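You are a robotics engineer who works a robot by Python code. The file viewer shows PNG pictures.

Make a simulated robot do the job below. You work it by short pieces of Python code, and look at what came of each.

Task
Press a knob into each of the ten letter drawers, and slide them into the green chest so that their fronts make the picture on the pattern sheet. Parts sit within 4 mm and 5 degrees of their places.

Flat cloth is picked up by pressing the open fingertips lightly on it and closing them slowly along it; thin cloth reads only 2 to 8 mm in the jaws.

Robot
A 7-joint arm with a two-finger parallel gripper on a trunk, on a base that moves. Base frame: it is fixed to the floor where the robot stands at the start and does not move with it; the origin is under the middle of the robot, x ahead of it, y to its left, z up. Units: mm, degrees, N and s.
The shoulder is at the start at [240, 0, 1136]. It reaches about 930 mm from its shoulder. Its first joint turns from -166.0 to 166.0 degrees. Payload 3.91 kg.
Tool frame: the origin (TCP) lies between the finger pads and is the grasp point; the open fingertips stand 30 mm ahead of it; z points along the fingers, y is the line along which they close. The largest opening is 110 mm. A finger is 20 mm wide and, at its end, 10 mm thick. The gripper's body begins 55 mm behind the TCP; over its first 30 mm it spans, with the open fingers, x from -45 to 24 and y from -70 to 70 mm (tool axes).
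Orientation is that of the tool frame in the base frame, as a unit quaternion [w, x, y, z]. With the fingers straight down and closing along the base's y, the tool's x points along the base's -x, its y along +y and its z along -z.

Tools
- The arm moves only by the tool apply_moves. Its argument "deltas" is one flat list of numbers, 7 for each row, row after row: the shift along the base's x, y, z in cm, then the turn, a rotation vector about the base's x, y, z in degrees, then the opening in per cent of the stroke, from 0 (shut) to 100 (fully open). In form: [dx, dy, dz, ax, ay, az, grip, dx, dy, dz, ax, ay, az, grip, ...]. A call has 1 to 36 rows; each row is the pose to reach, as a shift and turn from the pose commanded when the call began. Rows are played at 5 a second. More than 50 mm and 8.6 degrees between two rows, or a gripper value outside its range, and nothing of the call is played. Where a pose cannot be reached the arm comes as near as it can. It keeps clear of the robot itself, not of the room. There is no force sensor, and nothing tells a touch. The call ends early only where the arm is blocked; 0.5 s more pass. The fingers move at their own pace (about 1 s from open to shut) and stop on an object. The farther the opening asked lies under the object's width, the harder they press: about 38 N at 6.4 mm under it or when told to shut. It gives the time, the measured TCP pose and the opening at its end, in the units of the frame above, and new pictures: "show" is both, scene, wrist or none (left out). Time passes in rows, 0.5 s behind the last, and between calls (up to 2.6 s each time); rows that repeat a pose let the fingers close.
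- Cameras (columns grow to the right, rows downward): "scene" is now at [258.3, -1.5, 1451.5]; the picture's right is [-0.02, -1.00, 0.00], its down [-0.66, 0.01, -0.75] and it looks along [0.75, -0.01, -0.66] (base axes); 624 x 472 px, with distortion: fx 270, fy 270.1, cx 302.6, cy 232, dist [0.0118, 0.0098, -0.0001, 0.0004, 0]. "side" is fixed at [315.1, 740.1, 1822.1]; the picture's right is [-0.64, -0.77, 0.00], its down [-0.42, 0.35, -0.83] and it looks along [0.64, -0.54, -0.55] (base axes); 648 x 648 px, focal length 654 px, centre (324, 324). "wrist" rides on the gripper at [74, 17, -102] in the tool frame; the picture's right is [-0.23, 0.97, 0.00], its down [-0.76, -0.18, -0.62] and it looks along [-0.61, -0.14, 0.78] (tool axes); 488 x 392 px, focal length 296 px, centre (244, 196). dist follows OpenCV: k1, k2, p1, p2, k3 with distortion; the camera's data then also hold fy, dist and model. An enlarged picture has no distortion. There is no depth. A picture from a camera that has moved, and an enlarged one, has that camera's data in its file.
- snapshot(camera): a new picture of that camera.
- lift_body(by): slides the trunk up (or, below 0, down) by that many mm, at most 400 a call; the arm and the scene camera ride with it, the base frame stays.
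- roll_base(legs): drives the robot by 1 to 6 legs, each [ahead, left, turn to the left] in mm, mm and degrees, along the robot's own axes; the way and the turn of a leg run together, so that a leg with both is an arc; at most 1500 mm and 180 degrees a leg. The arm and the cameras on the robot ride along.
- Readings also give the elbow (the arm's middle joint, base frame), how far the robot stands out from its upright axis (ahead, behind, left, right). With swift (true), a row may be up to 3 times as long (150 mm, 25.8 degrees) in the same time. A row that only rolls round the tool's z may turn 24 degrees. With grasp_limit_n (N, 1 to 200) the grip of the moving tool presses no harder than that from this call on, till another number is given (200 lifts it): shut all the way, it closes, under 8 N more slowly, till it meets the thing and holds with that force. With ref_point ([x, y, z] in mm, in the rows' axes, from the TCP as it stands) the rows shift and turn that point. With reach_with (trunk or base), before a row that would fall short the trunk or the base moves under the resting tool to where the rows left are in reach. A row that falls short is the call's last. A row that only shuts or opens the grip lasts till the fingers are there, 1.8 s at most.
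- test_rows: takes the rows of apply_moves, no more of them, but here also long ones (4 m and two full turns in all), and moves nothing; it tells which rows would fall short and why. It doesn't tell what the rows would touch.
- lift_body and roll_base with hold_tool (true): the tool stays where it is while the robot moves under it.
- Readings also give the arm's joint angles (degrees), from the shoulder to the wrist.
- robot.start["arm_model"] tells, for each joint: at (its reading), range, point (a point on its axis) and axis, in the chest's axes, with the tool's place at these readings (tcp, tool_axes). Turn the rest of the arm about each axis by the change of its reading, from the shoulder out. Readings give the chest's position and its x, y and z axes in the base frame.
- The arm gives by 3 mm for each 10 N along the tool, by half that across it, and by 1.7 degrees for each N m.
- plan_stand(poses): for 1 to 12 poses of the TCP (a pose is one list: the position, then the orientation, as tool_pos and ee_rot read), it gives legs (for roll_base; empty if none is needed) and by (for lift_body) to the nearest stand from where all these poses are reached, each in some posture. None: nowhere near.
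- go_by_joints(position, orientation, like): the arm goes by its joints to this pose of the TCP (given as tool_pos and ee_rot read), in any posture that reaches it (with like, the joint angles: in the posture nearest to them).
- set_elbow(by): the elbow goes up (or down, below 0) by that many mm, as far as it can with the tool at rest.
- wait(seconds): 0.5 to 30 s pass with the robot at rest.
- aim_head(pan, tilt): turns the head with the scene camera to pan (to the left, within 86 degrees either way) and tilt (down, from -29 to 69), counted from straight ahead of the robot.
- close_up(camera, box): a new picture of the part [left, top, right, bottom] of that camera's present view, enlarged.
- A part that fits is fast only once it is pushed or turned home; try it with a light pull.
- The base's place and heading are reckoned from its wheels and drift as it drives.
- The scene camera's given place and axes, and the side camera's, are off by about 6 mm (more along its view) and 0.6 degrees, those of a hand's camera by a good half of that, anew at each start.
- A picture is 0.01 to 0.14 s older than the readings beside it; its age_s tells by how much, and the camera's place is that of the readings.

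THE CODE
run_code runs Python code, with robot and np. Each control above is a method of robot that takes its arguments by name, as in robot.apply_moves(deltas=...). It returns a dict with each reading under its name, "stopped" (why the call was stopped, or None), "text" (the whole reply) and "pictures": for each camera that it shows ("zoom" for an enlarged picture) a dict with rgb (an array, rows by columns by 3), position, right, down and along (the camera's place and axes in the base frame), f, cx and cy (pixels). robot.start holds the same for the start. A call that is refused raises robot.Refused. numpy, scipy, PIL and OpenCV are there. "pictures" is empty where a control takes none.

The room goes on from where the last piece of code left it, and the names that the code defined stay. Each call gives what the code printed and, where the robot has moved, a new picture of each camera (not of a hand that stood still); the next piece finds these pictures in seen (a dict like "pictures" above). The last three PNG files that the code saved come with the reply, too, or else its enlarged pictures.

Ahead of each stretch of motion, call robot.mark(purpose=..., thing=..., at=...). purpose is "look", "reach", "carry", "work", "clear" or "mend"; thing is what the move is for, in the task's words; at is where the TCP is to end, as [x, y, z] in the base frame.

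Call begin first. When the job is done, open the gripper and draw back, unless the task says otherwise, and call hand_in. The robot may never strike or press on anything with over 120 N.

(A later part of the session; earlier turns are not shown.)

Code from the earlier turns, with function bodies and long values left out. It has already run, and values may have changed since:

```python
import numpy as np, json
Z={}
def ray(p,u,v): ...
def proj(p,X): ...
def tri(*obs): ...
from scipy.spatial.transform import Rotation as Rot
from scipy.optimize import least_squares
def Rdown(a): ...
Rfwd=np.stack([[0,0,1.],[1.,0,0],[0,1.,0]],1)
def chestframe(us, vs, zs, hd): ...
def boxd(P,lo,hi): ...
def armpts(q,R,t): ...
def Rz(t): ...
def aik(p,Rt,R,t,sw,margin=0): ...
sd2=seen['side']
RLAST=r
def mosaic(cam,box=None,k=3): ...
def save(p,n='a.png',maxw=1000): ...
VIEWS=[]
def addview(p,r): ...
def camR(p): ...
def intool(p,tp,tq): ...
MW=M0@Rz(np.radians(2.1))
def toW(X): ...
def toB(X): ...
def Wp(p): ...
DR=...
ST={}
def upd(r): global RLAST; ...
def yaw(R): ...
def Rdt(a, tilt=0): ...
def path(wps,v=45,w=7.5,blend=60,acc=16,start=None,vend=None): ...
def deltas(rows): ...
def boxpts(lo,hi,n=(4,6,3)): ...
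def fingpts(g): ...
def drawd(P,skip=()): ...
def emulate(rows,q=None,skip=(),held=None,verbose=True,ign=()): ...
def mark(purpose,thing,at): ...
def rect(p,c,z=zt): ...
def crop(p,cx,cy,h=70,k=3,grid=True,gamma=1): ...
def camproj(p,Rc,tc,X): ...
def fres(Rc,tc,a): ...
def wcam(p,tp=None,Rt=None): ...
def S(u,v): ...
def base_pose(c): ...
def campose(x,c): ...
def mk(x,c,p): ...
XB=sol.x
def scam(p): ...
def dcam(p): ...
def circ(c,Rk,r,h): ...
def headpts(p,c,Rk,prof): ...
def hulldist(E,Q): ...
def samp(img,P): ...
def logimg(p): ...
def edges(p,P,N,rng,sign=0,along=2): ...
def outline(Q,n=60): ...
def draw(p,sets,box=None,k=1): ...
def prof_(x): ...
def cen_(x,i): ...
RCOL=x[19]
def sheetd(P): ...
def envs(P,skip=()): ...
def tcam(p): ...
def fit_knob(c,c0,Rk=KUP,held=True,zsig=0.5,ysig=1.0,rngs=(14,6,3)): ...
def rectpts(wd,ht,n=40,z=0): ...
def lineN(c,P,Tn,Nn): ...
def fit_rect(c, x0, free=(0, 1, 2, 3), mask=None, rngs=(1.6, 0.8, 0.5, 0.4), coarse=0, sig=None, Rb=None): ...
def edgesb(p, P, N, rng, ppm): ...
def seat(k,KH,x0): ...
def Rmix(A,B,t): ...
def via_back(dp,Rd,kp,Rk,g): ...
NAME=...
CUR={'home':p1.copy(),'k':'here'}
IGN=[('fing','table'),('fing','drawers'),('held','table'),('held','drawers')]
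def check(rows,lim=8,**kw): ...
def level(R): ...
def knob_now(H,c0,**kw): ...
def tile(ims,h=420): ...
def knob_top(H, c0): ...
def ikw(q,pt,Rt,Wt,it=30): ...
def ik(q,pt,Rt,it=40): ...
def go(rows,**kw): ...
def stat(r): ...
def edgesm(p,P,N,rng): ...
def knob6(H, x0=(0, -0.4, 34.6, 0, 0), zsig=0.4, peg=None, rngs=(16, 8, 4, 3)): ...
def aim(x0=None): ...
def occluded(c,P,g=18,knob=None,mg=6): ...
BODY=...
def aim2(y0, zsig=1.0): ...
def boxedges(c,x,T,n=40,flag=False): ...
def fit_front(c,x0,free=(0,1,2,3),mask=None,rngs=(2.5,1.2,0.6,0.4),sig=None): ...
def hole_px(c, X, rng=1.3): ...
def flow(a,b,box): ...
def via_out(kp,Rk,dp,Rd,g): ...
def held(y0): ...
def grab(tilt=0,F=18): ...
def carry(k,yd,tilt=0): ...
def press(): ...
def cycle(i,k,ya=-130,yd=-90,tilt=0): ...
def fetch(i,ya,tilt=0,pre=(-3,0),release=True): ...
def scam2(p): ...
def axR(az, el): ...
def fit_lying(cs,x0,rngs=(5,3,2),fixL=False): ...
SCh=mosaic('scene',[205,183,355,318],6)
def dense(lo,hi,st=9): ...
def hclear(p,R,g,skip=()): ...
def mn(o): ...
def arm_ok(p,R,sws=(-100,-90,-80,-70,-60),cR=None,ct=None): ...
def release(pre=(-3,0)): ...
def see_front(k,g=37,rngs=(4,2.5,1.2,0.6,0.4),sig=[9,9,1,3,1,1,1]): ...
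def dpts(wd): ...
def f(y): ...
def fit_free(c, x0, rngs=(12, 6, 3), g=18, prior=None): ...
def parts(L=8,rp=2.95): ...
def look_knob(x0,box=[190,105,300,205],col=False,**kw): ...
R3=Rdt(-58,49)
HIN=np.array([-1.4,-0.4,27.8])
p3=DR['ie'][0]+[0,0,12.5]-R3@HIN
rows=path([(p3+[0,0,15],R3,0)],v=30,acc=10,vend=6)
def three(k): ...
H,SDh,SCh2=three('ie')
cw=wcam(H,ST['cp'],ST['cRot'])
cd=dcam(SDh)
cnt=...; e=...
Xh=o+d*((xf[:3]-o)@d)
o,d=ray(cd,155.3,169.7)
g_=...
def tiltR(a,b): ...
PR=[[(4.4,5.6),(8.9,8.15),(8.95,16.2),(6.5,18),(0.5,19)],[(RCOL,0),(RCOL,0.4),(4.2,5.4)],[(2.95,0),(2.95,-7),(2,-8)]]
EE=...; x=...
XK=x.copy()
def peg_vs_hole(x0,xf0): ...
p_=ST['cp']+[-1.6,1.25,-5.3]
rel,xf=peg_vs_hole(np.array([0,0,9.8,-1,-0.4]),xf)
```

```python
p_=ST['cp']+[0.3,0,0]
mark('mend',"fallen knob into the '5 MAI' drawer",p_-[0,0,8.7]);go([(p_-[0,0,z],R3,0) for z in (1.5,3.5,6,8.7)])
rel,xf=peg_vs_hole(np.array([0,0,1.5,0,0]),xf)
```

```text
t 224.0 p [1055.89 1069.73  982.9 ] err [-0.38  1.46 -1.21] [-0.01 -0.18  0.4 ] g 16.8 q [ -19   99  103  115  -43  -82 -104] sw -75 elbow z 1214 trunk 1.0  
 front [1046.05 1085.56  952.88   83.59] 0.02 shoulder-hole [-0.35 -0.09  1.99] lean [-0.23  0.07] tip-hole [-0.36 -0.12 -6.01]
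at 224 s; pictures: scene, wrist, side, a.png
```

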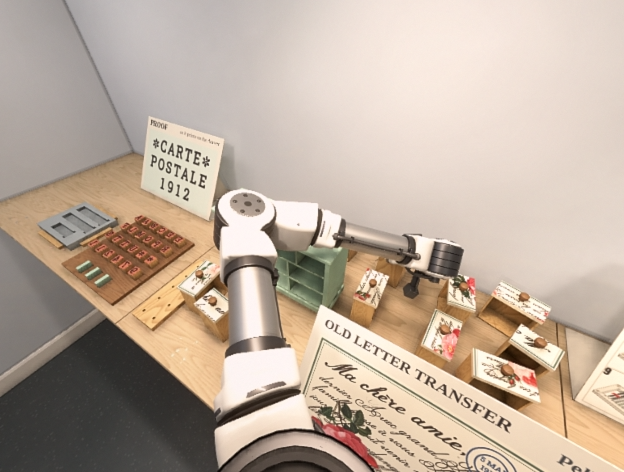

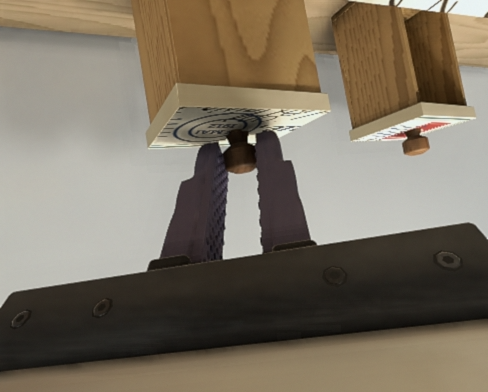

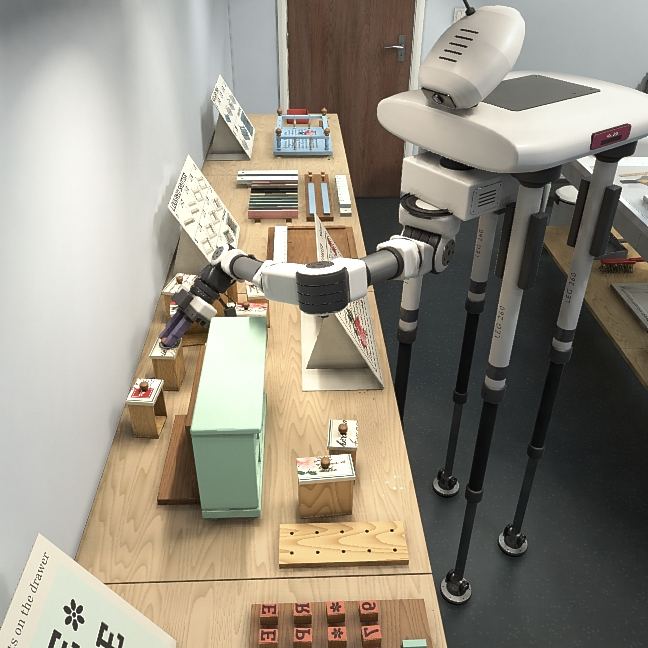

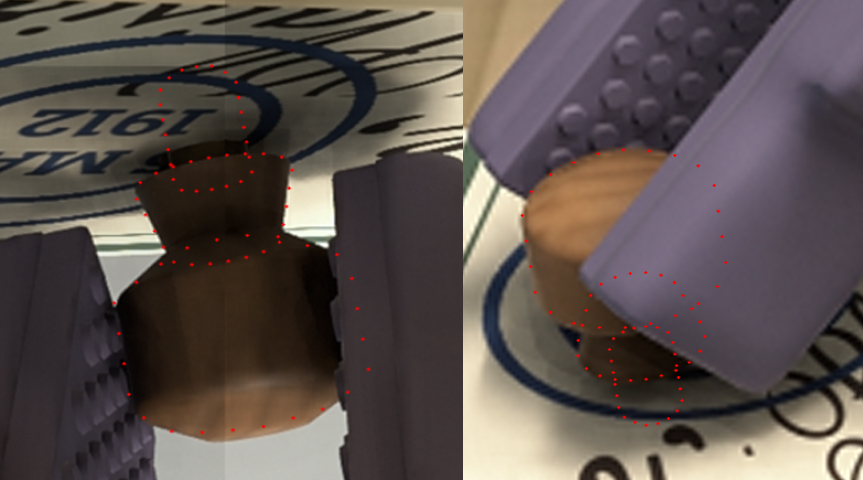

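```python
np.set_printoptions(precision=0,suppress=True,linewidth=170)
def envd(P): 
    e=envs(P);return np.minimum.reduce([e[k] for k in('sheet','chest','table','wall')])
def clear(q,R,t):
    ua,fa,ps=armpts(q,R,t)
    c=min(envd(ua).min()-46,envd(fa).min()-46,envd(ps[3:4]).min()-70)
    P=(np.r_[ua[1:],fa]-t)@R
    tr=min(np.hypot(P[:,0],np.abs(P[:,1])-158).min()-35-48, boxd(P,[-280,-150,-2000],[0,150,300]).min()-48, boxd(P,[-350,-220,170],[170,220,400]).min()-50)
    return c,tr
for st in ((1230,470,1165,45),(1260,440,1165,55)):
    cR,ct=chestframe(*st);print('stand',st)
    for n,p in (('BLpre',(683,712,924)),('BLin',(683,822,924)),('BRpre',(891,712,924)),('BRin',(891,822,924)),('TRpre',(904,712,1044)),('TLin',(670,822,1044)),('hi',(850,800,1170))):
        o=[]
        for sw in (-120,-100,-80,-60):
            for q in aik(p,Rfwd,cR,ct,sw)[:1]: o.append(f"{sw}:{np.round(q).astype(int).tolist()}{[round(v) for v in clear(q,cR,ct)]}")
        print(n,*o)
    for k in ('25c','ie','roses','Ma','temps','pend','here','ecris'):
        print(k,arm_ok(DR[k][0]+[0,0,34],Rdown(DR[k][1]),(-80,),cR,ct),end=' ')
    print()
np.set_printoptions(precision=1,suppress=True,linewidth=170)
save(crop(SCh,548,770,10,3),'a.png')
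```

```text
stand (1230, 470, 1165, 45)
BLpre -120:[95, -53, -97, 79, -143, -53, -89][28, 48] -100:[95, -66, -81, 79, 12, 47, 106][28, 47] -80:[-81, 78, 113, 79, -16, 48, 124][28, 53] -60:[-75, 89, 128, 79, 140, -54, -42][28, 66]
BLin -120:[109, -54, -99, 75, -145, -43, -87][28, 68] -100:[109, -66, -83, 75, 6, 39, 110][28, 70] -80:[-68, 78, 112, 75, 156, -41, -51][28, 72] -60:[-62, 88, 127, 75, 130, -48, -38][28, 76]
BRpre -120:[63, -50, -67, 121, -129, -35, -97][4, -42] -100:[72, -66, -62, 121, 15, 25, 112][28, -19] -80:[-99, 81, 125, 121, 150, -28, -29][28, 6] -60:[-88, 94, 135, 121, 121, -40, -6][28, 34]
BRin -120:[85, -50, -72, 116, -126, -19, -101][4, 22] -100:[92, -66, -65, 116, -14, 13, 138][28, 38] -80:[-79, 80, 123, 116, 115, -24, 0][28, 55] -60:[-69, 94, 133, 116, 97, -41, 9][28, 71]
TRpre -120:[66, -55, -81, 133, -118, -32, -124][36, -33] -100:[-109, 73, 105, 133, -155, -19, -92][133, -23] -80:[-103, 91, 112, 133, 144, -21, -36][143, -6] -60:[-95, 107, 122, 133, 114, -35, -12][143, 19]
TLin -120:[110, -62, -106, 82, -138, -41, -104][82, 70] -100:[-72, 75, 90, 82, 12, 35, 94][148, 69] -80:[-70, 87, 105, 82, 158, -36, -63][148, 71] -60:[-65, 99, 121, 82, 131, -44, -47][148, 74]
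hi -120:[95, -64, -106, 124, -103, -29, -156][97, 46] -100:[-88, 82, 85, 124, -134, -14, -133][163, 37] -80:[-89, 99, 94, 124, 135, -13, -50][163, 36] -60:[-86, 117, 104, 124, 103, -29, -26][163, 9]
25c [(-80, [7, 94, 99, 20, -100, -90, 26], 96)] ie [(-80, [-4, 97, 97, 66, -100, -87, 170], 97)] roses [(-80, [20, 98, 97, 70, -100, -86, -28], 92)] Ma [(-80, [11, 99, 94, 97, -99, -85, -43], 95)] temps [(-80, [-17, 100, 92, 116, -98, -83, -140], 96)] pend [(-80, [-28, 100, 94, 100, -99, -84, -119], 93)] here [(-80, [-67, 99, 95, 95, -99, -85, -156], 74)] ecris [(-80, [-54, 98, 97, 68, -100, -86, -63], 82)] 
stand (1260, 440, 1165, 55)
BLpre -120:[114, -55, -101, 70, -145, -53, -87][28, 71] -100:[-67, 66, 96, 70, 10, 49, 107][28, 72] -80:[-64, 77, 111, 70, 164, -50, -58][28, 75] -60:[-58, 87, 127, 70, 139, -55, -45][28, 78]
BLin -120:[129, -56, -104, 63, -148, -46, -84][28, 79] -100:[-52, 66, 94, 63, 5, 43, 110][28, 81] -80:[-50, 77, 110, 63, 157, -44, -55][28, 83] -60:[-45, 86, 126, 63, 132, -50, -43][28, 86]
BRpre -120:[82, -50, -72, 115, -131, -33, -97][5, 16] -100:[89, -66, -65, 115, 11, 24, 114][28, 31] -80:[-82, 80, 123, 115, 145, -28, -28][28, 49] -60:[-72, 94, 133, 115, 118, -41, -8][28, 69]
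BRin -120:[103, -50, -78, 109, -129, -20, -100][7, 64] -100:[109, -65, -69, 109, -14, 14, 136][28, 69] -80:[-64, 80, 121, 109, 117, -25, -5][28, 75] -60:[-54, 93, 132, 109, 98, -40, 4][28, 81]
TRpre -120:[85, -56, -85, 128, -118, -30, -125][39, 23] -100:[-92, 73, 103, 128, -158, -17, -91][134, 30] -80:[-86, 90, 111, 128, 139, -21, -35][143, 40] -60:[-78, 107, 121, 128, 111, -35, -13][143, 58]
TLin -120:[128, -64, -109, 71, -141, -43, -101][96, 80] -100:[-54, 75, 88, 71, 10, 39, 95][148, 81] -80:[-53, 87, 105, 71, 160, -40, -66][148, 82] -60:[-49, 97, 121, 71, 133, -46, -52][148, 84]
hi -120:[111, -65, -107, 117, -105, -29, -152][103, 71] -100:[-72, 82, 84, 117, -138, -14, -129][163, 70] -80:[-72, 99, 95, 117, 139, -14, -54][163, 70] -60:[-69, 116, 106, 117, 105, -29, -29][163, 23]
25c [] ie [] roses [(-80, [31, 97, 97, 61, -100, -87, -20], 88)] Ma [(-80, [20, 99, 95, 91, -99, -85, -37], 92)] temps [(-80, [-7, 100, 93, 109, -99, -84, -133], 97)] pend [(-80, [-15, 99, 95, 91, -99, -85, -113], 96)] here [(-80, [-50, 99, 96, 84, -99, -85, -152], 84)] ecris [(-80, [-35, 97, 98, 53, -100, -88, -56], 91)]
at 224 s; pictures: a.png
```

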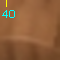

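```python
DR['ie'][0]=np.r_[xf[:2],953.2];DR['ie'][1]=83.6
hk=xf[:3]+[0,0,13.5];p_=ST['cp'].copy();ht0=R3.T@(hk-p_);Ru=Rdt(-75,0);ht1=np.array([0,-0.4,21.3]);rows=[(p_,R3,30)]
for s_ in 0.5-0.5*np.cos(np.linspace(0,np.pi,12)[1:]):
    R=Rmix(R3,Ru,s_);rows.append((hk-R@((1-s_)*ht0+s_*ht1)+[0,0,3*np.sin(np.pi*s_)],R,30))
print([round((fingpts(30)@R.T+p)[:,2].min()-953.2,1) for p,R,g in rows]);check(rows,ign=IGN)
mark('mend',"take the knob upright to press it, '5 MAI' drawer",rows[-1][0]);go(rows)
x,e=see_front('ie',g=33,rngs=(3,1.5,0.6,0.4));a=CUR['img']
pg=x[:3]-Ru@[0,-0.4,35.0];assert np.linalg.norm(pg-ST['cp'])<3 and e<0.08
go([(pg,Ru,24),(pg,Ru,0)],grasp_limit_n=20)
CUR['y']=np.array([0,-0.4,34.5,0,0.]);aim2(CUR['y'],zsig=1.5);tile([a,CUR['img2'],CUR['img4']],360)
```

```text
[np.float64(3.7), np.float64(3.8), np.float64(4.2), np.float64(4.7), np.float64(5.3), np.float64(5.7), np.float64(5.8), np.float64(5.5), np.float64(5.1), np.float64(4.8), np.float64(4.5), np.float64(4.5)]
 plan 12 rows, end sw -83 {('hand', 'wall'): 29}
t 227.3 p [1045.6 1085.6  987.9] err [-0.1  0.1  0.2] [ 0.1 -0.   0.4] g 32.8 q [-13  95  92  80 -95 -89 -49] sw -85 elbow z 1197 trunk 1.0  
 front [1045.  1086.   952.5   83.8] res 0.022 [18 40 13 32] in tool [-0.7  0.5 35.2]
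t 228.6 p [1046.6 1085.9  987.3] err [ 2.  -0.1 -0.2] [-0.  -0.1  0.4] g 16.7 q [-13  95  92  80 -95 -89 -49] sw -85 elbow z 1197 trunk 1.0  
 knob [ 0.  -0.4 34.8 -0.1 -0.2] 0.29 front [1045.4 1085.9  952.5   83.8] 0.015 [ 8 40 20 36] shift [ 0.4 -0.1 -0.2]
at 229 s; pictures: scene, wrist, side, a.png
```

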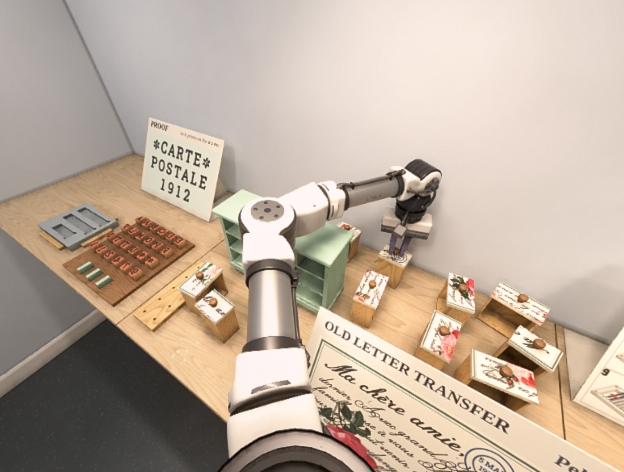

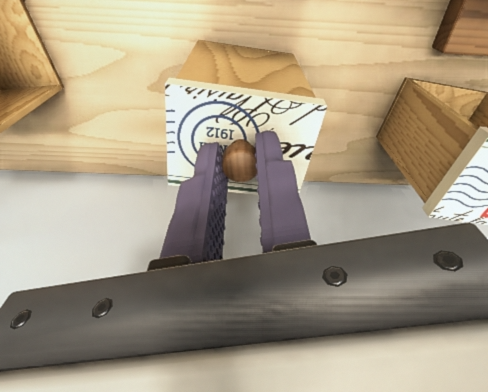

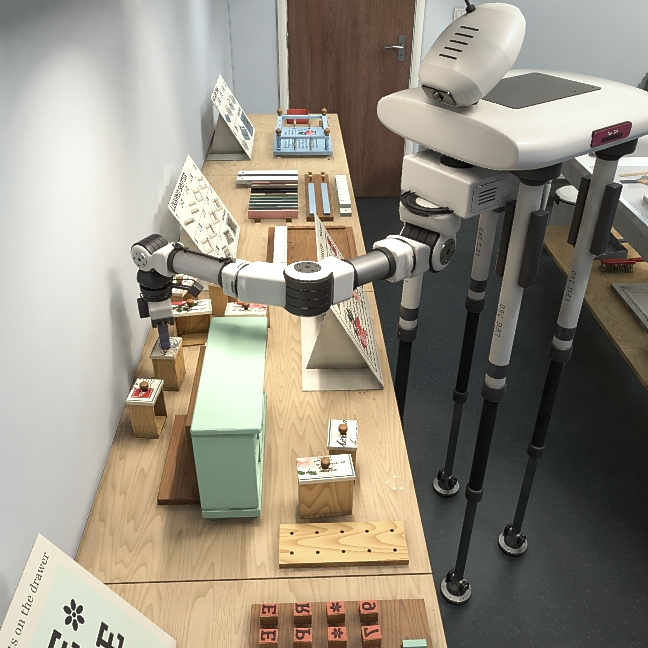

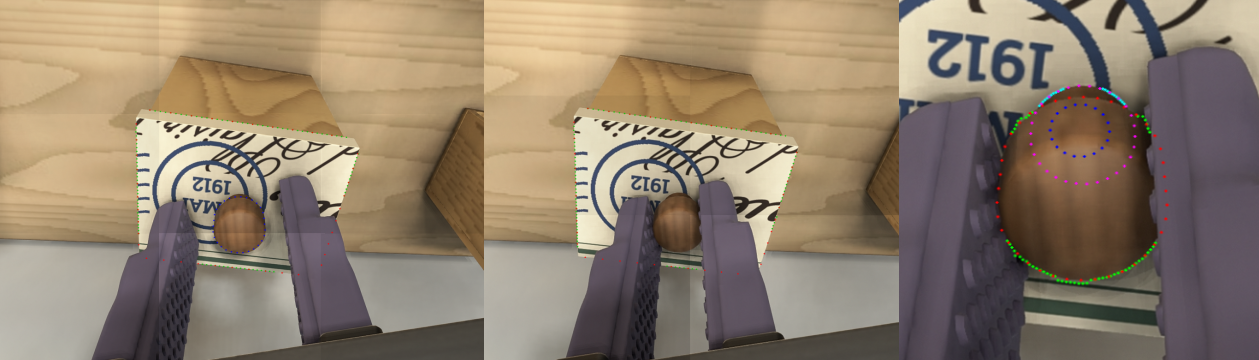

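```python
h=ST['cp']+[0.3,0,-0.3];R=ST['cRot'];CUR['home']=h
mark('work','press the knob into the '+NAME['ie'],h)
r=go([(h+[0,0,z],R,0) for z in (-0.5,-2.5,-5,-7.5)],grasp_limit_n=200)
aim2(CUR['y'],zsig=1.0);d=CUR['x'][:3]-ST['cp'];print('front in tool',R.T@d-[0,0,0], 'knob',CUR['y'])
a=CUR['img4']
H=VIEWS[-2];c=wcam(H,h,R);x,e,sets,cnt=fit_front(c,[*DR['ie'][0],83.8,75,57,8.3],mask=lambda a:occluded(H,a,knob=CUR['y'][:3]));dd=R.T@(x[:3]-h);print('SEAT',dd,e)
assert np.linalg.norm(dd-CUR['y'][:3])<1.3
DR['ie'][0]=np.array([1045.6,1085.9,953.2]);DR['ie'][1]=x[3]
release()
Rg=Rdt(-93,2);pg=DR['25c'][0]+[0,0,33.6]-Rg@[0,-0.4,0]+[0,-0.7,0];pg=DR['25c'][0]-Rg@[0.3,-0.4,33.6]
rows=path([(h+[0,0,62],R,34,35),(pg+[0,-2,62],Rg,34,35),(pg,Rg,34)],v=35,vend=7);check(rows,ign=IGN)
mark('reach',NAME['25c']+' by its knob',pg);go(rows)
see_front('25c');tile([a,CUR['img']],400)
```

```text
t 229.6 p [1047.1 1085.7  987.2] err [ 2.2 -0.2  7.5] [ 0.3 -0.1  0.4] g 16.2 q [-13  94  92  80 -95 -88 -49] sw -86 elbow z 1196 trunk 1.0  
 knob [-0.  -0.4 34.9 -0.  -0. ] 0.35 front [1045.4 1085.8  944.7   83.9] 0.019 [ 8 40 19 37] shift [ 0.  -0.2 -0.1]
front in tool [ 0.2 -0.4 35. ] knob [-0.  -0.4 34.9 -0.  -0. ]
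SEAT [ 0.2 -0.4 35. ] 0.019291155369668314
 plan 11 rows, end sw -87 {('hand', 'chest'): 26, ('hand', 'wall'): 24}
t 233.3 p [ 889.7 1104.2  987.2] err [0.8 0.1 0.2] [ 0.2 -0.   0.4] g 37.1 q [-20  93  90  65 -93 -89 -10] sw -88 elbow z 1186 trunk 1.0  
 front [ 888.5 1105.3  952.6  -97.8] res 0.016 [40 17 20 20] in tool [ 0.   0.4 34.4]
at 233 s; pictures: scene, wrist, side, a.png
```

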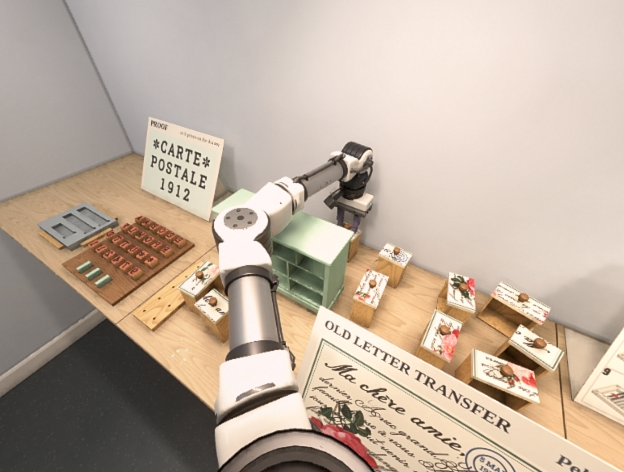

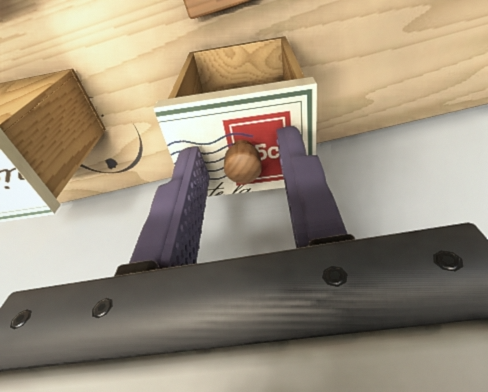

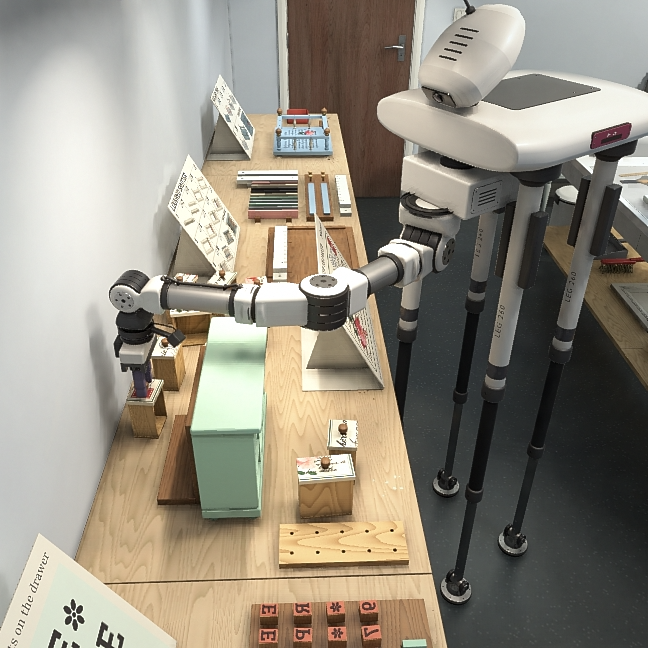

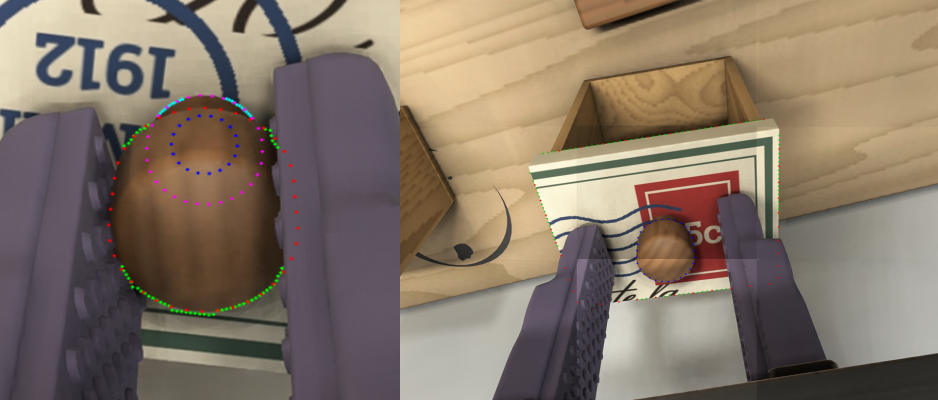

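```python
Hb=addview(mosaic('wrist',[150,25,330,115],5.5),RLAST);save(Hb,'a.png')
Hi=[v for v in VIEWS if v['rgb'].shape==(780,1050,3)][-2];save(crop(Hi,510,240,220,2)[0:420],'b.png')
```

```text
at 233 s; pictures: a.png, b.png
```

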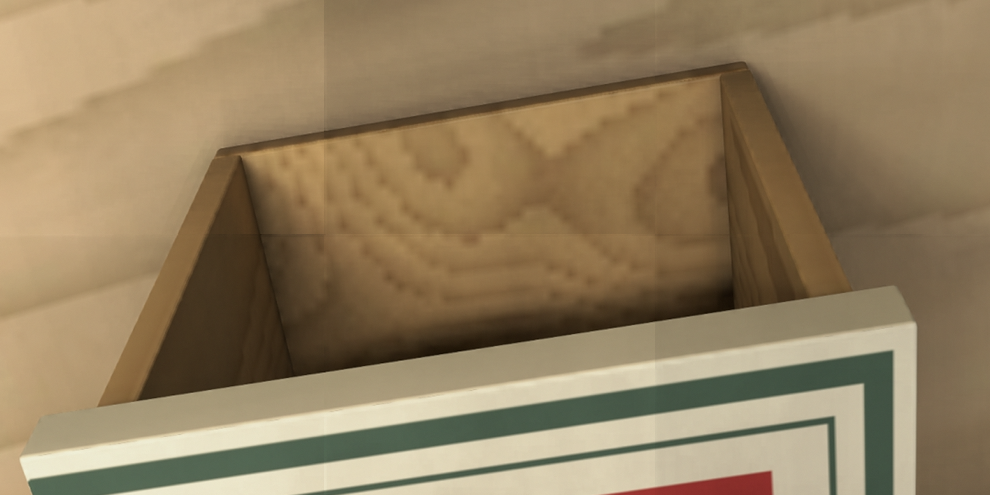

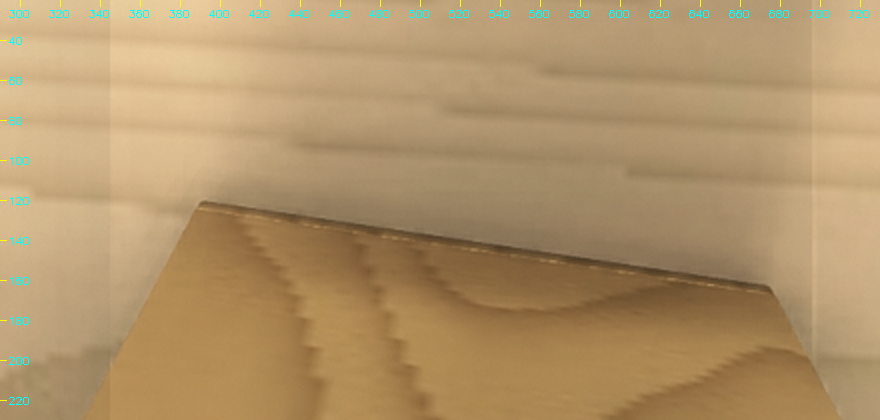

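```python
np.set_printoptions(precision=2,suppress=True,linewidth=170)
def onloc(c,uv,x,ax,val):
    R=Rz(np.radians(x[3]));o,d=ray(c,*uv);o=R.T@(o-x[:3]);d=R.T@d;return o+d*(val-o[ax])/d[ax]
c=wcam(Hb,ST['cp'],ST['cRot']);x=CUR['x']
for a in (22,23,24,25,26): print(a,[onloc(c,uv,x,0,a) for uv in((219,150),(745,62),(216,157),(751,72),(97,407),(850,291))])
# 'ie' seen from its bottom side
ci=wcam(Hi,np.array([1045.7,1085.5,987.7]),Ru);logimg(Hi);ci['L']=Hi['L'];xi=fit_front(ci,[1045,1086,952.5,83.8,75,57,8.3],mask=lambda a:occluded(Hi,a,g=33,knob=np.array([0,0,35])))[0];print(xi)
for a in (-24,-25,-26,-27): print(a,[onloc(ci,uv,xi,0,a) for uv in((391,120),(675,162),(332,229),(712,229))])
# side camera, 'here' (from its end) and 'ecris' (from its bottom)
cd=dcam(Z['dr3']);xh=np.array([742.3,703.44,953.4,83.7])
print('here',[onloc(cd,uv,xh,1,s_) for s_ in (34.5,) for uv in((288,602),(425,609),(290,427),(433,432))])
xe=np.array([881.58,722.69,953.4,3.63]);print('ecris',[onloc(cd,uv,xe,0,-25.5) for uv in((178,345),(176,172),(418,157))])
save(np.hstack([crop(Z['dr3'],300,590,40,5),crop(Z['dr3'],420,590,40,5)]),'a.png')
```

```text
22 [array([  22.  ,   37.66, -117.24]), array([  22.  ,  -36.74, -117.28]), array([  22.  ,   37.61, -113.7 ]), array([  22.  ,  -36.88, -111.5 ]), array([ 22.  ,  37.75, -25.98]), array([ 22.  , -36.27, -26.09])]
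23 [array([  23.  ,   36.8 , -112.92]), array([  23.  ,  -36.3 , -112.97]), array([  23.  ,   36.76, -109.44]), array([  23.  ,  -36.45, -107.29]), array([ 23.  ,  36.89, -23.25]), array([ 23.  , -35.85, -23.35])]
24 [array([  24.  ,   35.94, -108.6 ]), array([  24.  ,  -35.87, -108.65]), array([  24.  ,   35.9 , -105.18]), array([  24.  ,  -36.01, -103.07]), array([ 24.  ,  36.03, -20.52]), array([ 24.  , -35.42, -20.62])]
25 [array([  25.  ,   35.09, -104.29]), array([  25.  ,  -35.44, -104.33]), array([  25.  ,   35.04, -100.93]), array([ 25.  , -35.58, -98.85]), array([ 25.  ,  35.17, -17.78]), array([ 25.  , -34.99, -17.88])]
26 [array([ 26.  ,  34.23, -99.97]), array([  26.  ,  -35.  , -100.01]), array([ 26.  ,  34.19, -96.67]), array([ 26.  , -35.14, -94.63]), array([ 26.  ,  34.31, -15.05]), array([ 26.  , -34.57, -15.15])]
[1045.06 1086.06  952.47   83.83   75.     57.      8.3 ]
-24 [array([ -24.  ,  -36.77, -118.95]), array([ -24.  ,   38.15, -119.73]), array([-24.  , -36.58, -27.3 ]), array([-24.  ,  38.25, -61.68])]
-25 [array([ -25.  ,  -36.25, -114.07]), array([ -25.  ,   37.23, -114.84]), array([-25.  , -36.07, -24.18]), array([-25.  ,  37.33, -57.9 ])]
-26 [array([ -26.  ,  -35.73, -109.19]), array([ -26.  ,   36.31, -109.94]), array([-26.  , -35.55, -21.06]), array([-26.  ,  36.4 , -54.12])]
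-27 [array([ -27.  ,  -35.21, -104.31]), array([ -27.  ,   35.38, -105.05]), array([-27.  , -35.04, -17.94]), array([-27.  ,  35.48, -50.35])]
here [array([  24.99,   34.5 , -102.51]), array([ -26.6 ,   34.5 , -102.55]), array([ 25.36,  34.5 , -12.22]), array([-26.37,  34.5 , -11.29])]
ecris [array([ -25.5 ,   48.33, -102.85]), array([-25.5 ,  48.61, -10.61]), array([-25.5 , -48.33, -11.31])]
at 233 s; pictures: a.png
```

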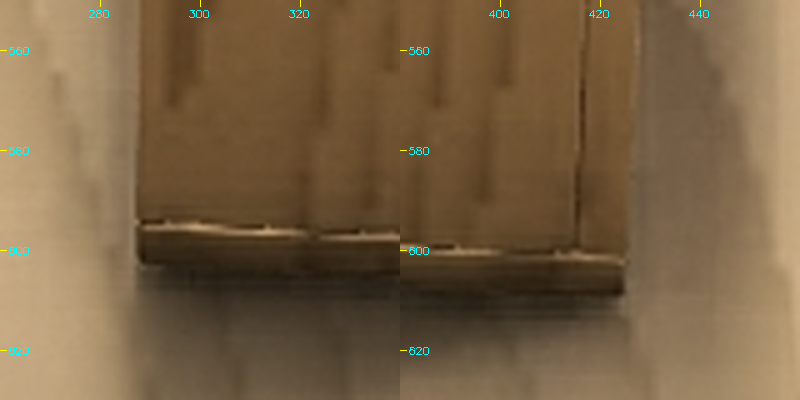

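```python
# chest params: u0 centre, v0 front plane of the dividers, z0 floor of the bottom bays, yaw, divider t, shelf t
def chest_pt(x,a,b,dep=0): return np.array([x[0],x[1],x[2]])+Rz(np.radians(x[3]))@np.array([a,dep,b])
PTSC=[]
for a,(l,r_) in zip((-78,0,78),(((243,322),(251,327)),((384,391),(395,396)),((543,467),(556,473)))): PTSC+=[(a,-1,120,0,l),(a,1,120,0,r_)]
for a,zz,top,(l,r_) in ((-52,120,1,((290,357),(299,361))),(-52,60,0,((303,441),(313,446))),(52,120,1,((490,455),(502,460))),(52,60,0,((493,540),(505,545))),(-52,60,1,((306,453),(315,457))),(-52,0,0,((318,530),(328,535))),(52,60,1,((495,551),(507,556))),(52,0,0,((499,627),(511,633)))):
    PTSC+=[(a,-1,zz,top,l),(a,1,zz,top,r_)]
cS=scam2(SCh);cS['position']=cS['position']+[-0.4,-0.5,0]
def f(x): return np.concatenate([proj(cS,chest_pt(x,a+s_*x[4]/2,zz-top*x[5]))[0]-uv for a,s_,zz,top,uv in PTSC])
s_=least_squares(f,[787,860,897,0,5,5]);CH=s_.x;print(CH,np.abs(s_.fun).max(),np.sqrt(np.diag(np.linalg.inv(s_.jac.T@s_.jac))))
def chest_lines(x):
    t,ts=x[4],x[5];Ls=[]
    for row,(edges_) in enumerate(([-156,-52,52,156],[-156,-52,52,156],[-156,-78,0,78,156])):
        for a,b in zip(edges_[:-1],edges_[1:]):
            l,r_,lo,hi=a+t/2,b-t/2,60*row,60*row+60-ts
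            Ls+=[((l,lo),(r_,lo),(0,1),(row,a,'lo')),((l,hi),(r_,hi),(0,-1),(row,a,'hi')),((l,lo),(l,hi),(1,0),(row,a,'l')),((r_,lo),(r_,hi),(-1,0),(row,a,'r'))]
    return Ls
def chest_dots(c,x,n=10): return proj(c,np.array([chest_pt(x,*(np.array(p)+(np.array(q)-p)*s)) for p,q,_,_ in chest_lines(x) for s in np.linspace(0,1,n)]))
save(draw(SCh,[(chest_dots(cS,CH),(255,0,0))],[60,150,800,760],k=1.5),'a.png',1110)
```

```text
[788.31 861.91 894.79  -0.6    5.67   7.44] 1.9578702584453822 [0.52 0.59 0.85 0.11 0.2  0.27]
at 233 s; pictures: a.png
```

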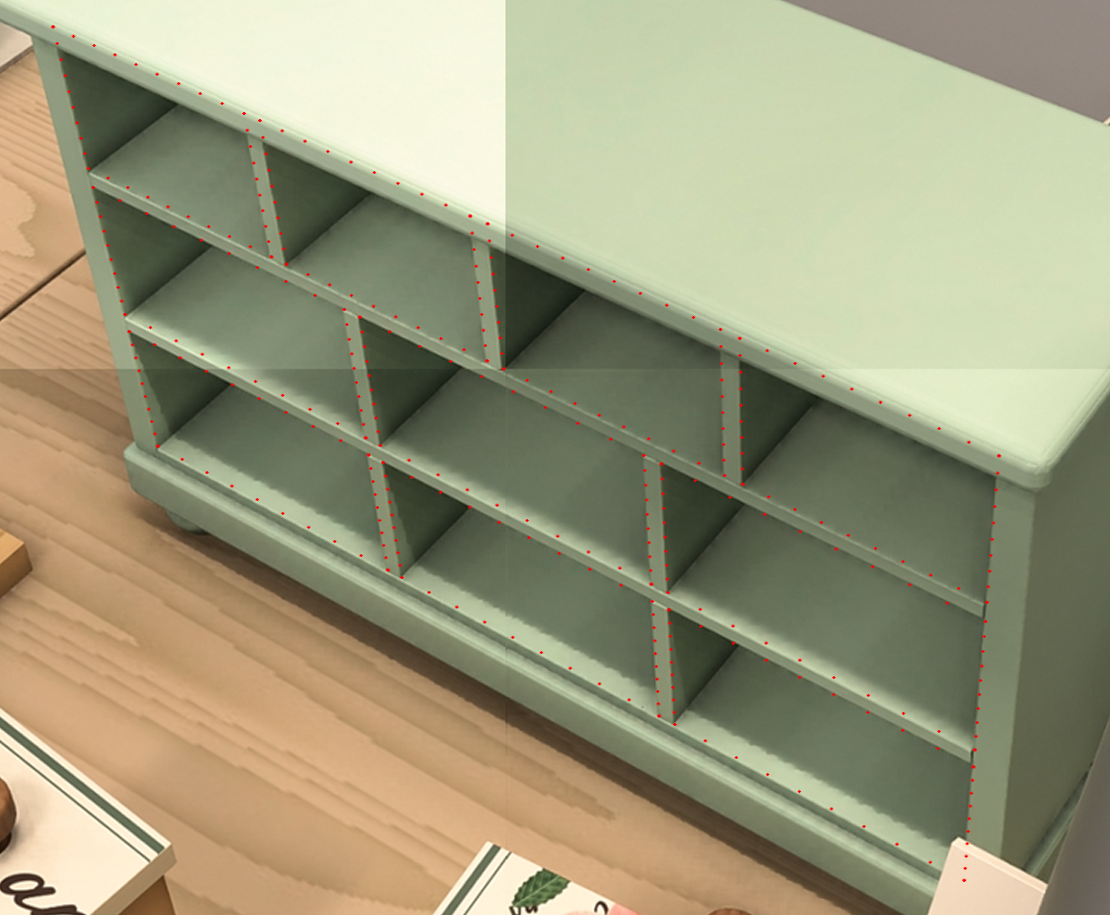

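```python
np.set_printoptions(precision=1,suppress=True,linewidth=170)
def dpts(wd): return np.r_[boxpts([-28.5,-wd/2,0],[28.5,wd/2,-8],(3,5,2)),boxpts([-27,-wd/2+2.2,-8],[25,wd/2-2.2,-104],(3,5,6))]
def take(k):
    x=CUR['x'];R_=ST['cRot'];d=R_.T@(x[:3]-ST['cp'])-[0.3,-0.4,33.4];assert np.linalg.norm(d)<5
    pg=ST['cp']+R_@d;mark('reach',NAME[k]+' by its knob',pg)
    go([(pg,R_,26),(pg,R_,0)],grasp_limit_n=200)
    mark('carry',NAME[k]+' to its bay',pg+[0,0,12]);go([(pg+[0,0,z],R_,0) for z in (2.5,7,12)])
    z0=DR[k][0][2];DR[k][0]=x[:3]+[0,0,12];x1,e=see_front(k,g=18,sig=[2,2,2,2,1,1,1],rngs=(2.5,1.2,0.6,0.4));DR[k][0][2]=z0
    it=R_.T@(x1[:3]-ST['cp']);assert abs(it[2]-33.4)<2 and e<0.08 and ST['g']>14,'drawer did not come along'
    CUR['Tp']=it;CUR['TR']=R_.T@Rz(np.radians(x1[3]));CUR['HELD']=dpts(DR[k][2])@CUR['TR'].T+it;CUR['wd']=DR[k][2];CUR['old']=DR.pop(k)
take('25c')
p0=ST['cp'];R_=ST['cRot'];RS=Rdt(-93,35);pS=np.array([875,905,1240.])
rows=path([(p0+[0,-6,130],R_,0,70),([882,1010,1225],Rdt(-93,20),0,70),(pS,RS,0)],v=36,acc=10)
emulate([(p,R,16) for p,R,g in rows],held=CUR['HELD']);check([(p,R,16) for p,R,g in rows],held=CUR['HELD'])
mark('carry',NAME['25c']+' to its bay',pS);go(rows);tile([CUR['img']],360)
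```

```text
t 233.9 p [ 887.2 1103.6  985.8] err [-0.8 -0.9 -0.2] [ 0.1 -0.1  0.1] g 16.2 q [-19  93  90  65 -92 -89  -9] sw -88 elbow z 1182 trunk 1.0  
t 234.9 p [ 886.8 1104.4  997.2] err [-1.3 -0.1 -0.8] [ 0.1 -0.1  0.1] g 16.2 q [-19  94  90  65 -93 -90  -9] sw -88 elbow z 1192 trunk 1.0  
 front [ 888.4 1105.   965.2  -97.5] res 0.011 [40  5 25 40] in tool [ 0.6 -0.3 32.8]
14 rows, ik err 0.0 end q [-61.5  97.1  56.  114.1 -98.9 -84.6 -21.2] swivel -89 -104 
 min [-61.5  93.8  56.   63.5 -98.9 -99.5 -21.2] max [-19.2 102.5  89.3 114.1 -92.9 -84.6  -8.6] 
 near: {('hand', 'chest'): (37, 0), ('hand', 'wall'): (24, 0), ('held', 'chest'): (18, 11), ('held', 'table'): (16, 0), ('held', 'wall'): (38, 0)}
 plan 14 rows, end sw -104 {('hand', 'wall'): 24, ('held', 'chest'): 18, ('held', 'table'): 16}
t 238.3 p [ 874.9  903.8 1239.5] err [-0.1 -1.2 -0.5] [-0.2 -0.3  0.1] g 16.2 q [ -63  100   58  114 -101  -82  -21] sw -100 elbow z 1247 trunk 1.0
at 238 s; pictures: scene, wrist, side, a.png
```

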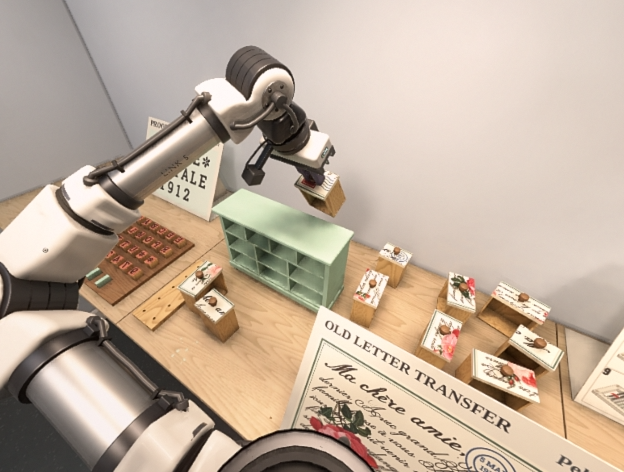

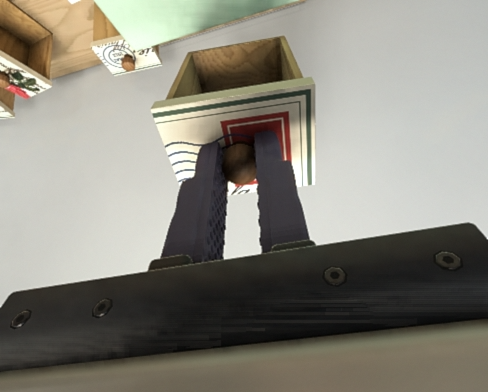

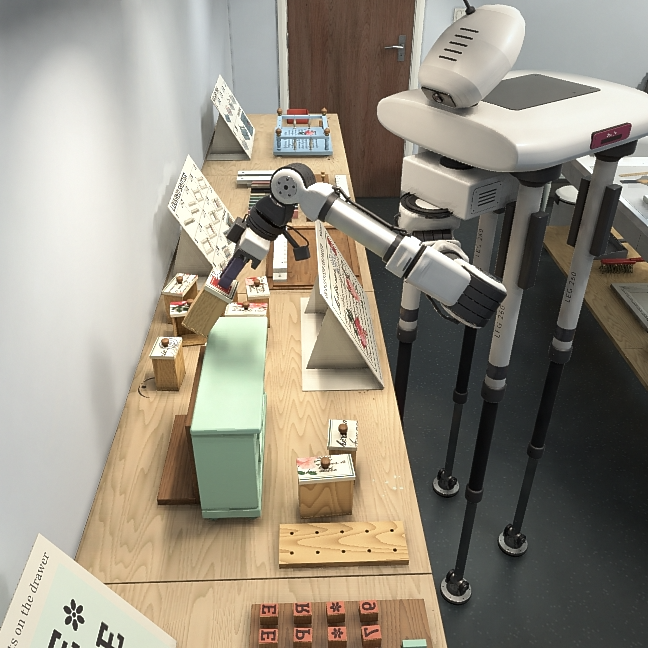

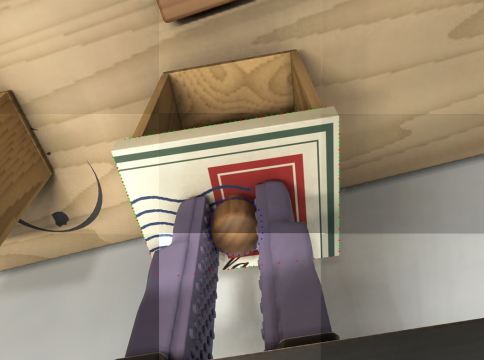

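```python
rb=RLAST['robot x, y, heading'];b0=toW([rb[0],rb[1],0]);h0=rb[2]-(-37.5+2.1);print(b0,h0-90)
b1=np.array([1430,284,0.]);h1=142.0
t_=np.radians(h1-h0);tw=Rz(-np.radians(h0)-t_/2)@(b1-b0)/np.sinc(t_/2/np.pi);print(tw,h1-h0)
ua,fa,ps=armpts(ST['q'],ST['cR'],ST['ct']);PP={'held':(CUR['HELD']@ST['cRot'].T+ST['cp'],0),'hand':(BODY@ST['cRot'].T+ST['cp'],0),'arm':(np.r_[ua,fa],55)}
for s_ in np.linspace(0,1,5):
    b=b0+Rz(np.radians(h0)+s_*t_/2)@tw*s_*np.sinc(s_*t_/2/np.pi);o={}
    for n,(P,rad) in PP.items():
        e=envs((P-b0)@Rz(s_*t_).T+b);k=min(e,key=lambda k:e[k].min());o[n]=(k,round(e[k].min()-rad))
    print(b,'leg v',round((b+Rz(np.radians(h0)+s_*t_)@[138,-158,0])[1]),o,(ST['cp']-b0)@Rz(s_*t_).T+b)
mark('carry',NAME['25c']+' to its bay (roll to the stand for the bays)',(ST['cp']-b0)@Rz(t_).T+b)
r=robot.roll_base(legs=[[float(tw[0]),float(tw[1]),float(h1-h0)]]);upd(r);ST['cp'],ST['cRot']=ST['p'].copy(),ST['R'].copy();stat(r)
rb=r['robot x, y, heading'];print(toW([rb[0],rb[1],0]),rb[2]+35.4-90,'shoulder',ST['cR']@[100,0,0]+ST['ct'])
```

```text
[1241.8  288.6    0. ] 33.5
[-131.7 -135.6    0. ] 18.5
[1241.8  288.6    0. ] leg v 491 {'held': ('chest', 24), 'hand': ('chest', 185), 'arm': ('sheet', 182)} [ 875.  905. 1240.]
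[1288.6  281.8    0. ] leg v 488 {'held': ('chest', 24), 'hand': ('sheet', 184), 'arm': ('sheet', 198)} [ 873.2  866.6 1240. ]
[1335.7  278.7    0. ] leg v 487 {'held': ('chest', 24), 'hand': ('sheet', 170), 'arm': ('sheet', 212)} [ 874.6  828.1 1240. ]
[1383.   279.5    0. ] leg v 489 {'held': ('chest', 25), 'hand': ('sheet', 162), 'arm': ('sheet', 223)} [ 879.   789.9 1240. ]
[1430.  284.    0.] leg v 493 {'held': ('chest', 42), 'hand': ('sheet', 159), 'arm': ('sheet', 232)} [ 886.6  752.1 1240. ]
t 240.3 p [ 887.5  748.2 1240.6] err [0. 0. 0.] [0. 0. 0.] g 16.2 q [ -63  100   58  114 -101  -82  -21] sw -100 elbow z 1243 trunk 1.0  
[1434.3  282.6    0. ] 51.80000000000001 shoulder [1243.8  433.6 1165.4]
at 240 s; pictures: scene, wrist, side
```

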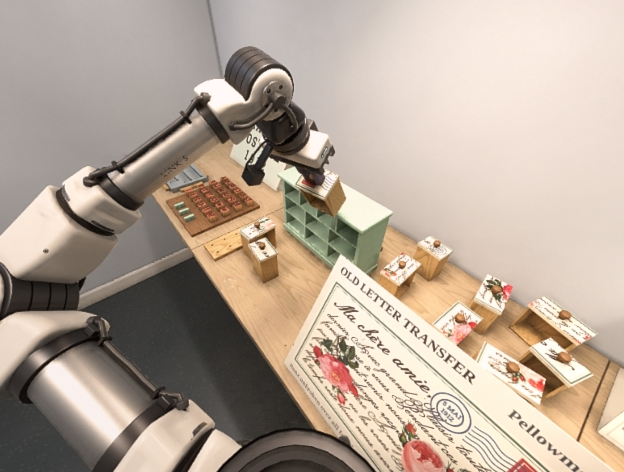

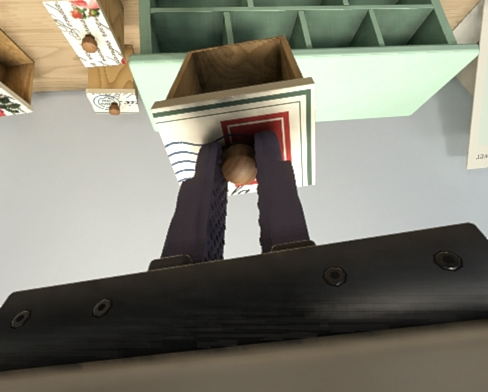

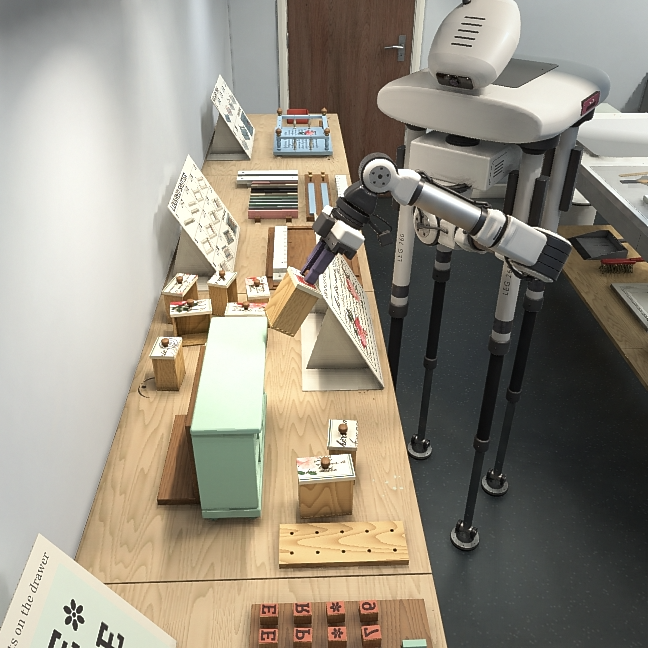

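```python
np.set_printoptions(precision=2,suppress=True,linewidth=170)
SC1=mosaic('scene',[370,225,610,415],4.5);SC2=mosaic('scene',[228,205,298,275],6);WB=addview(mosaic('wrist',[0,0,488,130],3),RLAST)
# camera offset as found at the first stand, turned with the head
def scam3(p):
    Rh=Rz(np.radians(18.3));d=XB[0:6];o=dict(p);R=Rot.from_rotvec(Rh@np.radians(d[:3])).as_matrix()@MW.T@camR(p);o['position']=toW(p['position'])+Rh@d[3:];o['right'],o['down'],o['along']=R.T;return o
logimg(SC1);logimg(SC2);logimg(WB);A=[];B=[];ims=[]
for k in DR:
    m=SC2 if k in('here','ecris') else SC1;c=scam3(m);x0=[*DR[k][0],DR[k][1],DR[k][2],57,8.3]
    y=fit_rect(c,x0[:6],free=(0,1),coarse=7,rngs=(1.2,))[0]
    x,e,sets,cnt=fit_front(c,[*y[:2],953.2,*x0[3:]],free=(0,1,3),rngs=(1.5,1,0.6));print(k,x[:2]-DR[k][0][:2],round(x[3]-DR[k][1],2),round(e,3),cnt)
    if e<0.12: A.append(DR[k][0][:2]);B.append(x[:2])
    if m is SC1: ims+=sets
c=wcam(WB,ST['cp'],ST['cRot'])
for k in ('pend','ie'):
    x0=[*DR[k][0],DR[k][1],DR[k][2],57,8.3];y=fit_rect(c,x0[:6],free=(0,1),coarse=7,rngs=(1.2,))[0]
    x,e,sets,cnt=fit_front(c,[*y[:2],953.2,*x0[3:]],free=(0,1,3),rngs=(1.5,1,0.6));print('wrist',k,x[:2]-DR[k][0][:2],round(x[3]-DR[k][1],2),round(e,3),cnt)
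save(draw(SC1,ims),'a.png',900);save(draw(WB,[(chest_dots(c,CH),(255,0,0))]),'b.png',1464)
```

```text
here [ 0.3  -1.72] 0.55 0.084 [40 40 40 38]
ecris [-0.23 -1.56] 0.16 0.095 [40 40 29 40]
fleurs [-0.03 -1.01] 0.26 0.071 [13 39 40 35]
temps [-0.21 -0.81] 0.39 0.036 [39 40 40 19]
roses [-1.82 -5.26] 0.32 0.053 [ 1 37 15 24]
Ma [-0.77 -1.61] 0.25 0.145 [40 38 40 40]
numpy/_core/fromnumeric.py:3860: RuntimeWarning: Mean of empty slice.
  return _methods._mean(a, axis=axis, dtype=dtype,
numpy/_core/_methods.py:144: RuntimeWarning: invalid value encountered in scalar divide
  ret = ret.dtype.type(ret / rcount)
fam [  260.56 -2000.86] -0.02 nan [0 0 0 0]
ie [-0.24 -6.32] 0.61 0.033 [34  1 37 35]
pend [ 1.34 -2.65] 0.52 0.055 [40 37 36 40]
wrist pend [ 1.58 -3.44] 0.48 0.098 [39 36 37  0]
wrist ie [-0.03 -7.76] 0.5 0.098 [35  0 24 39]
at 240 s; pictures: a.png, b.png
```

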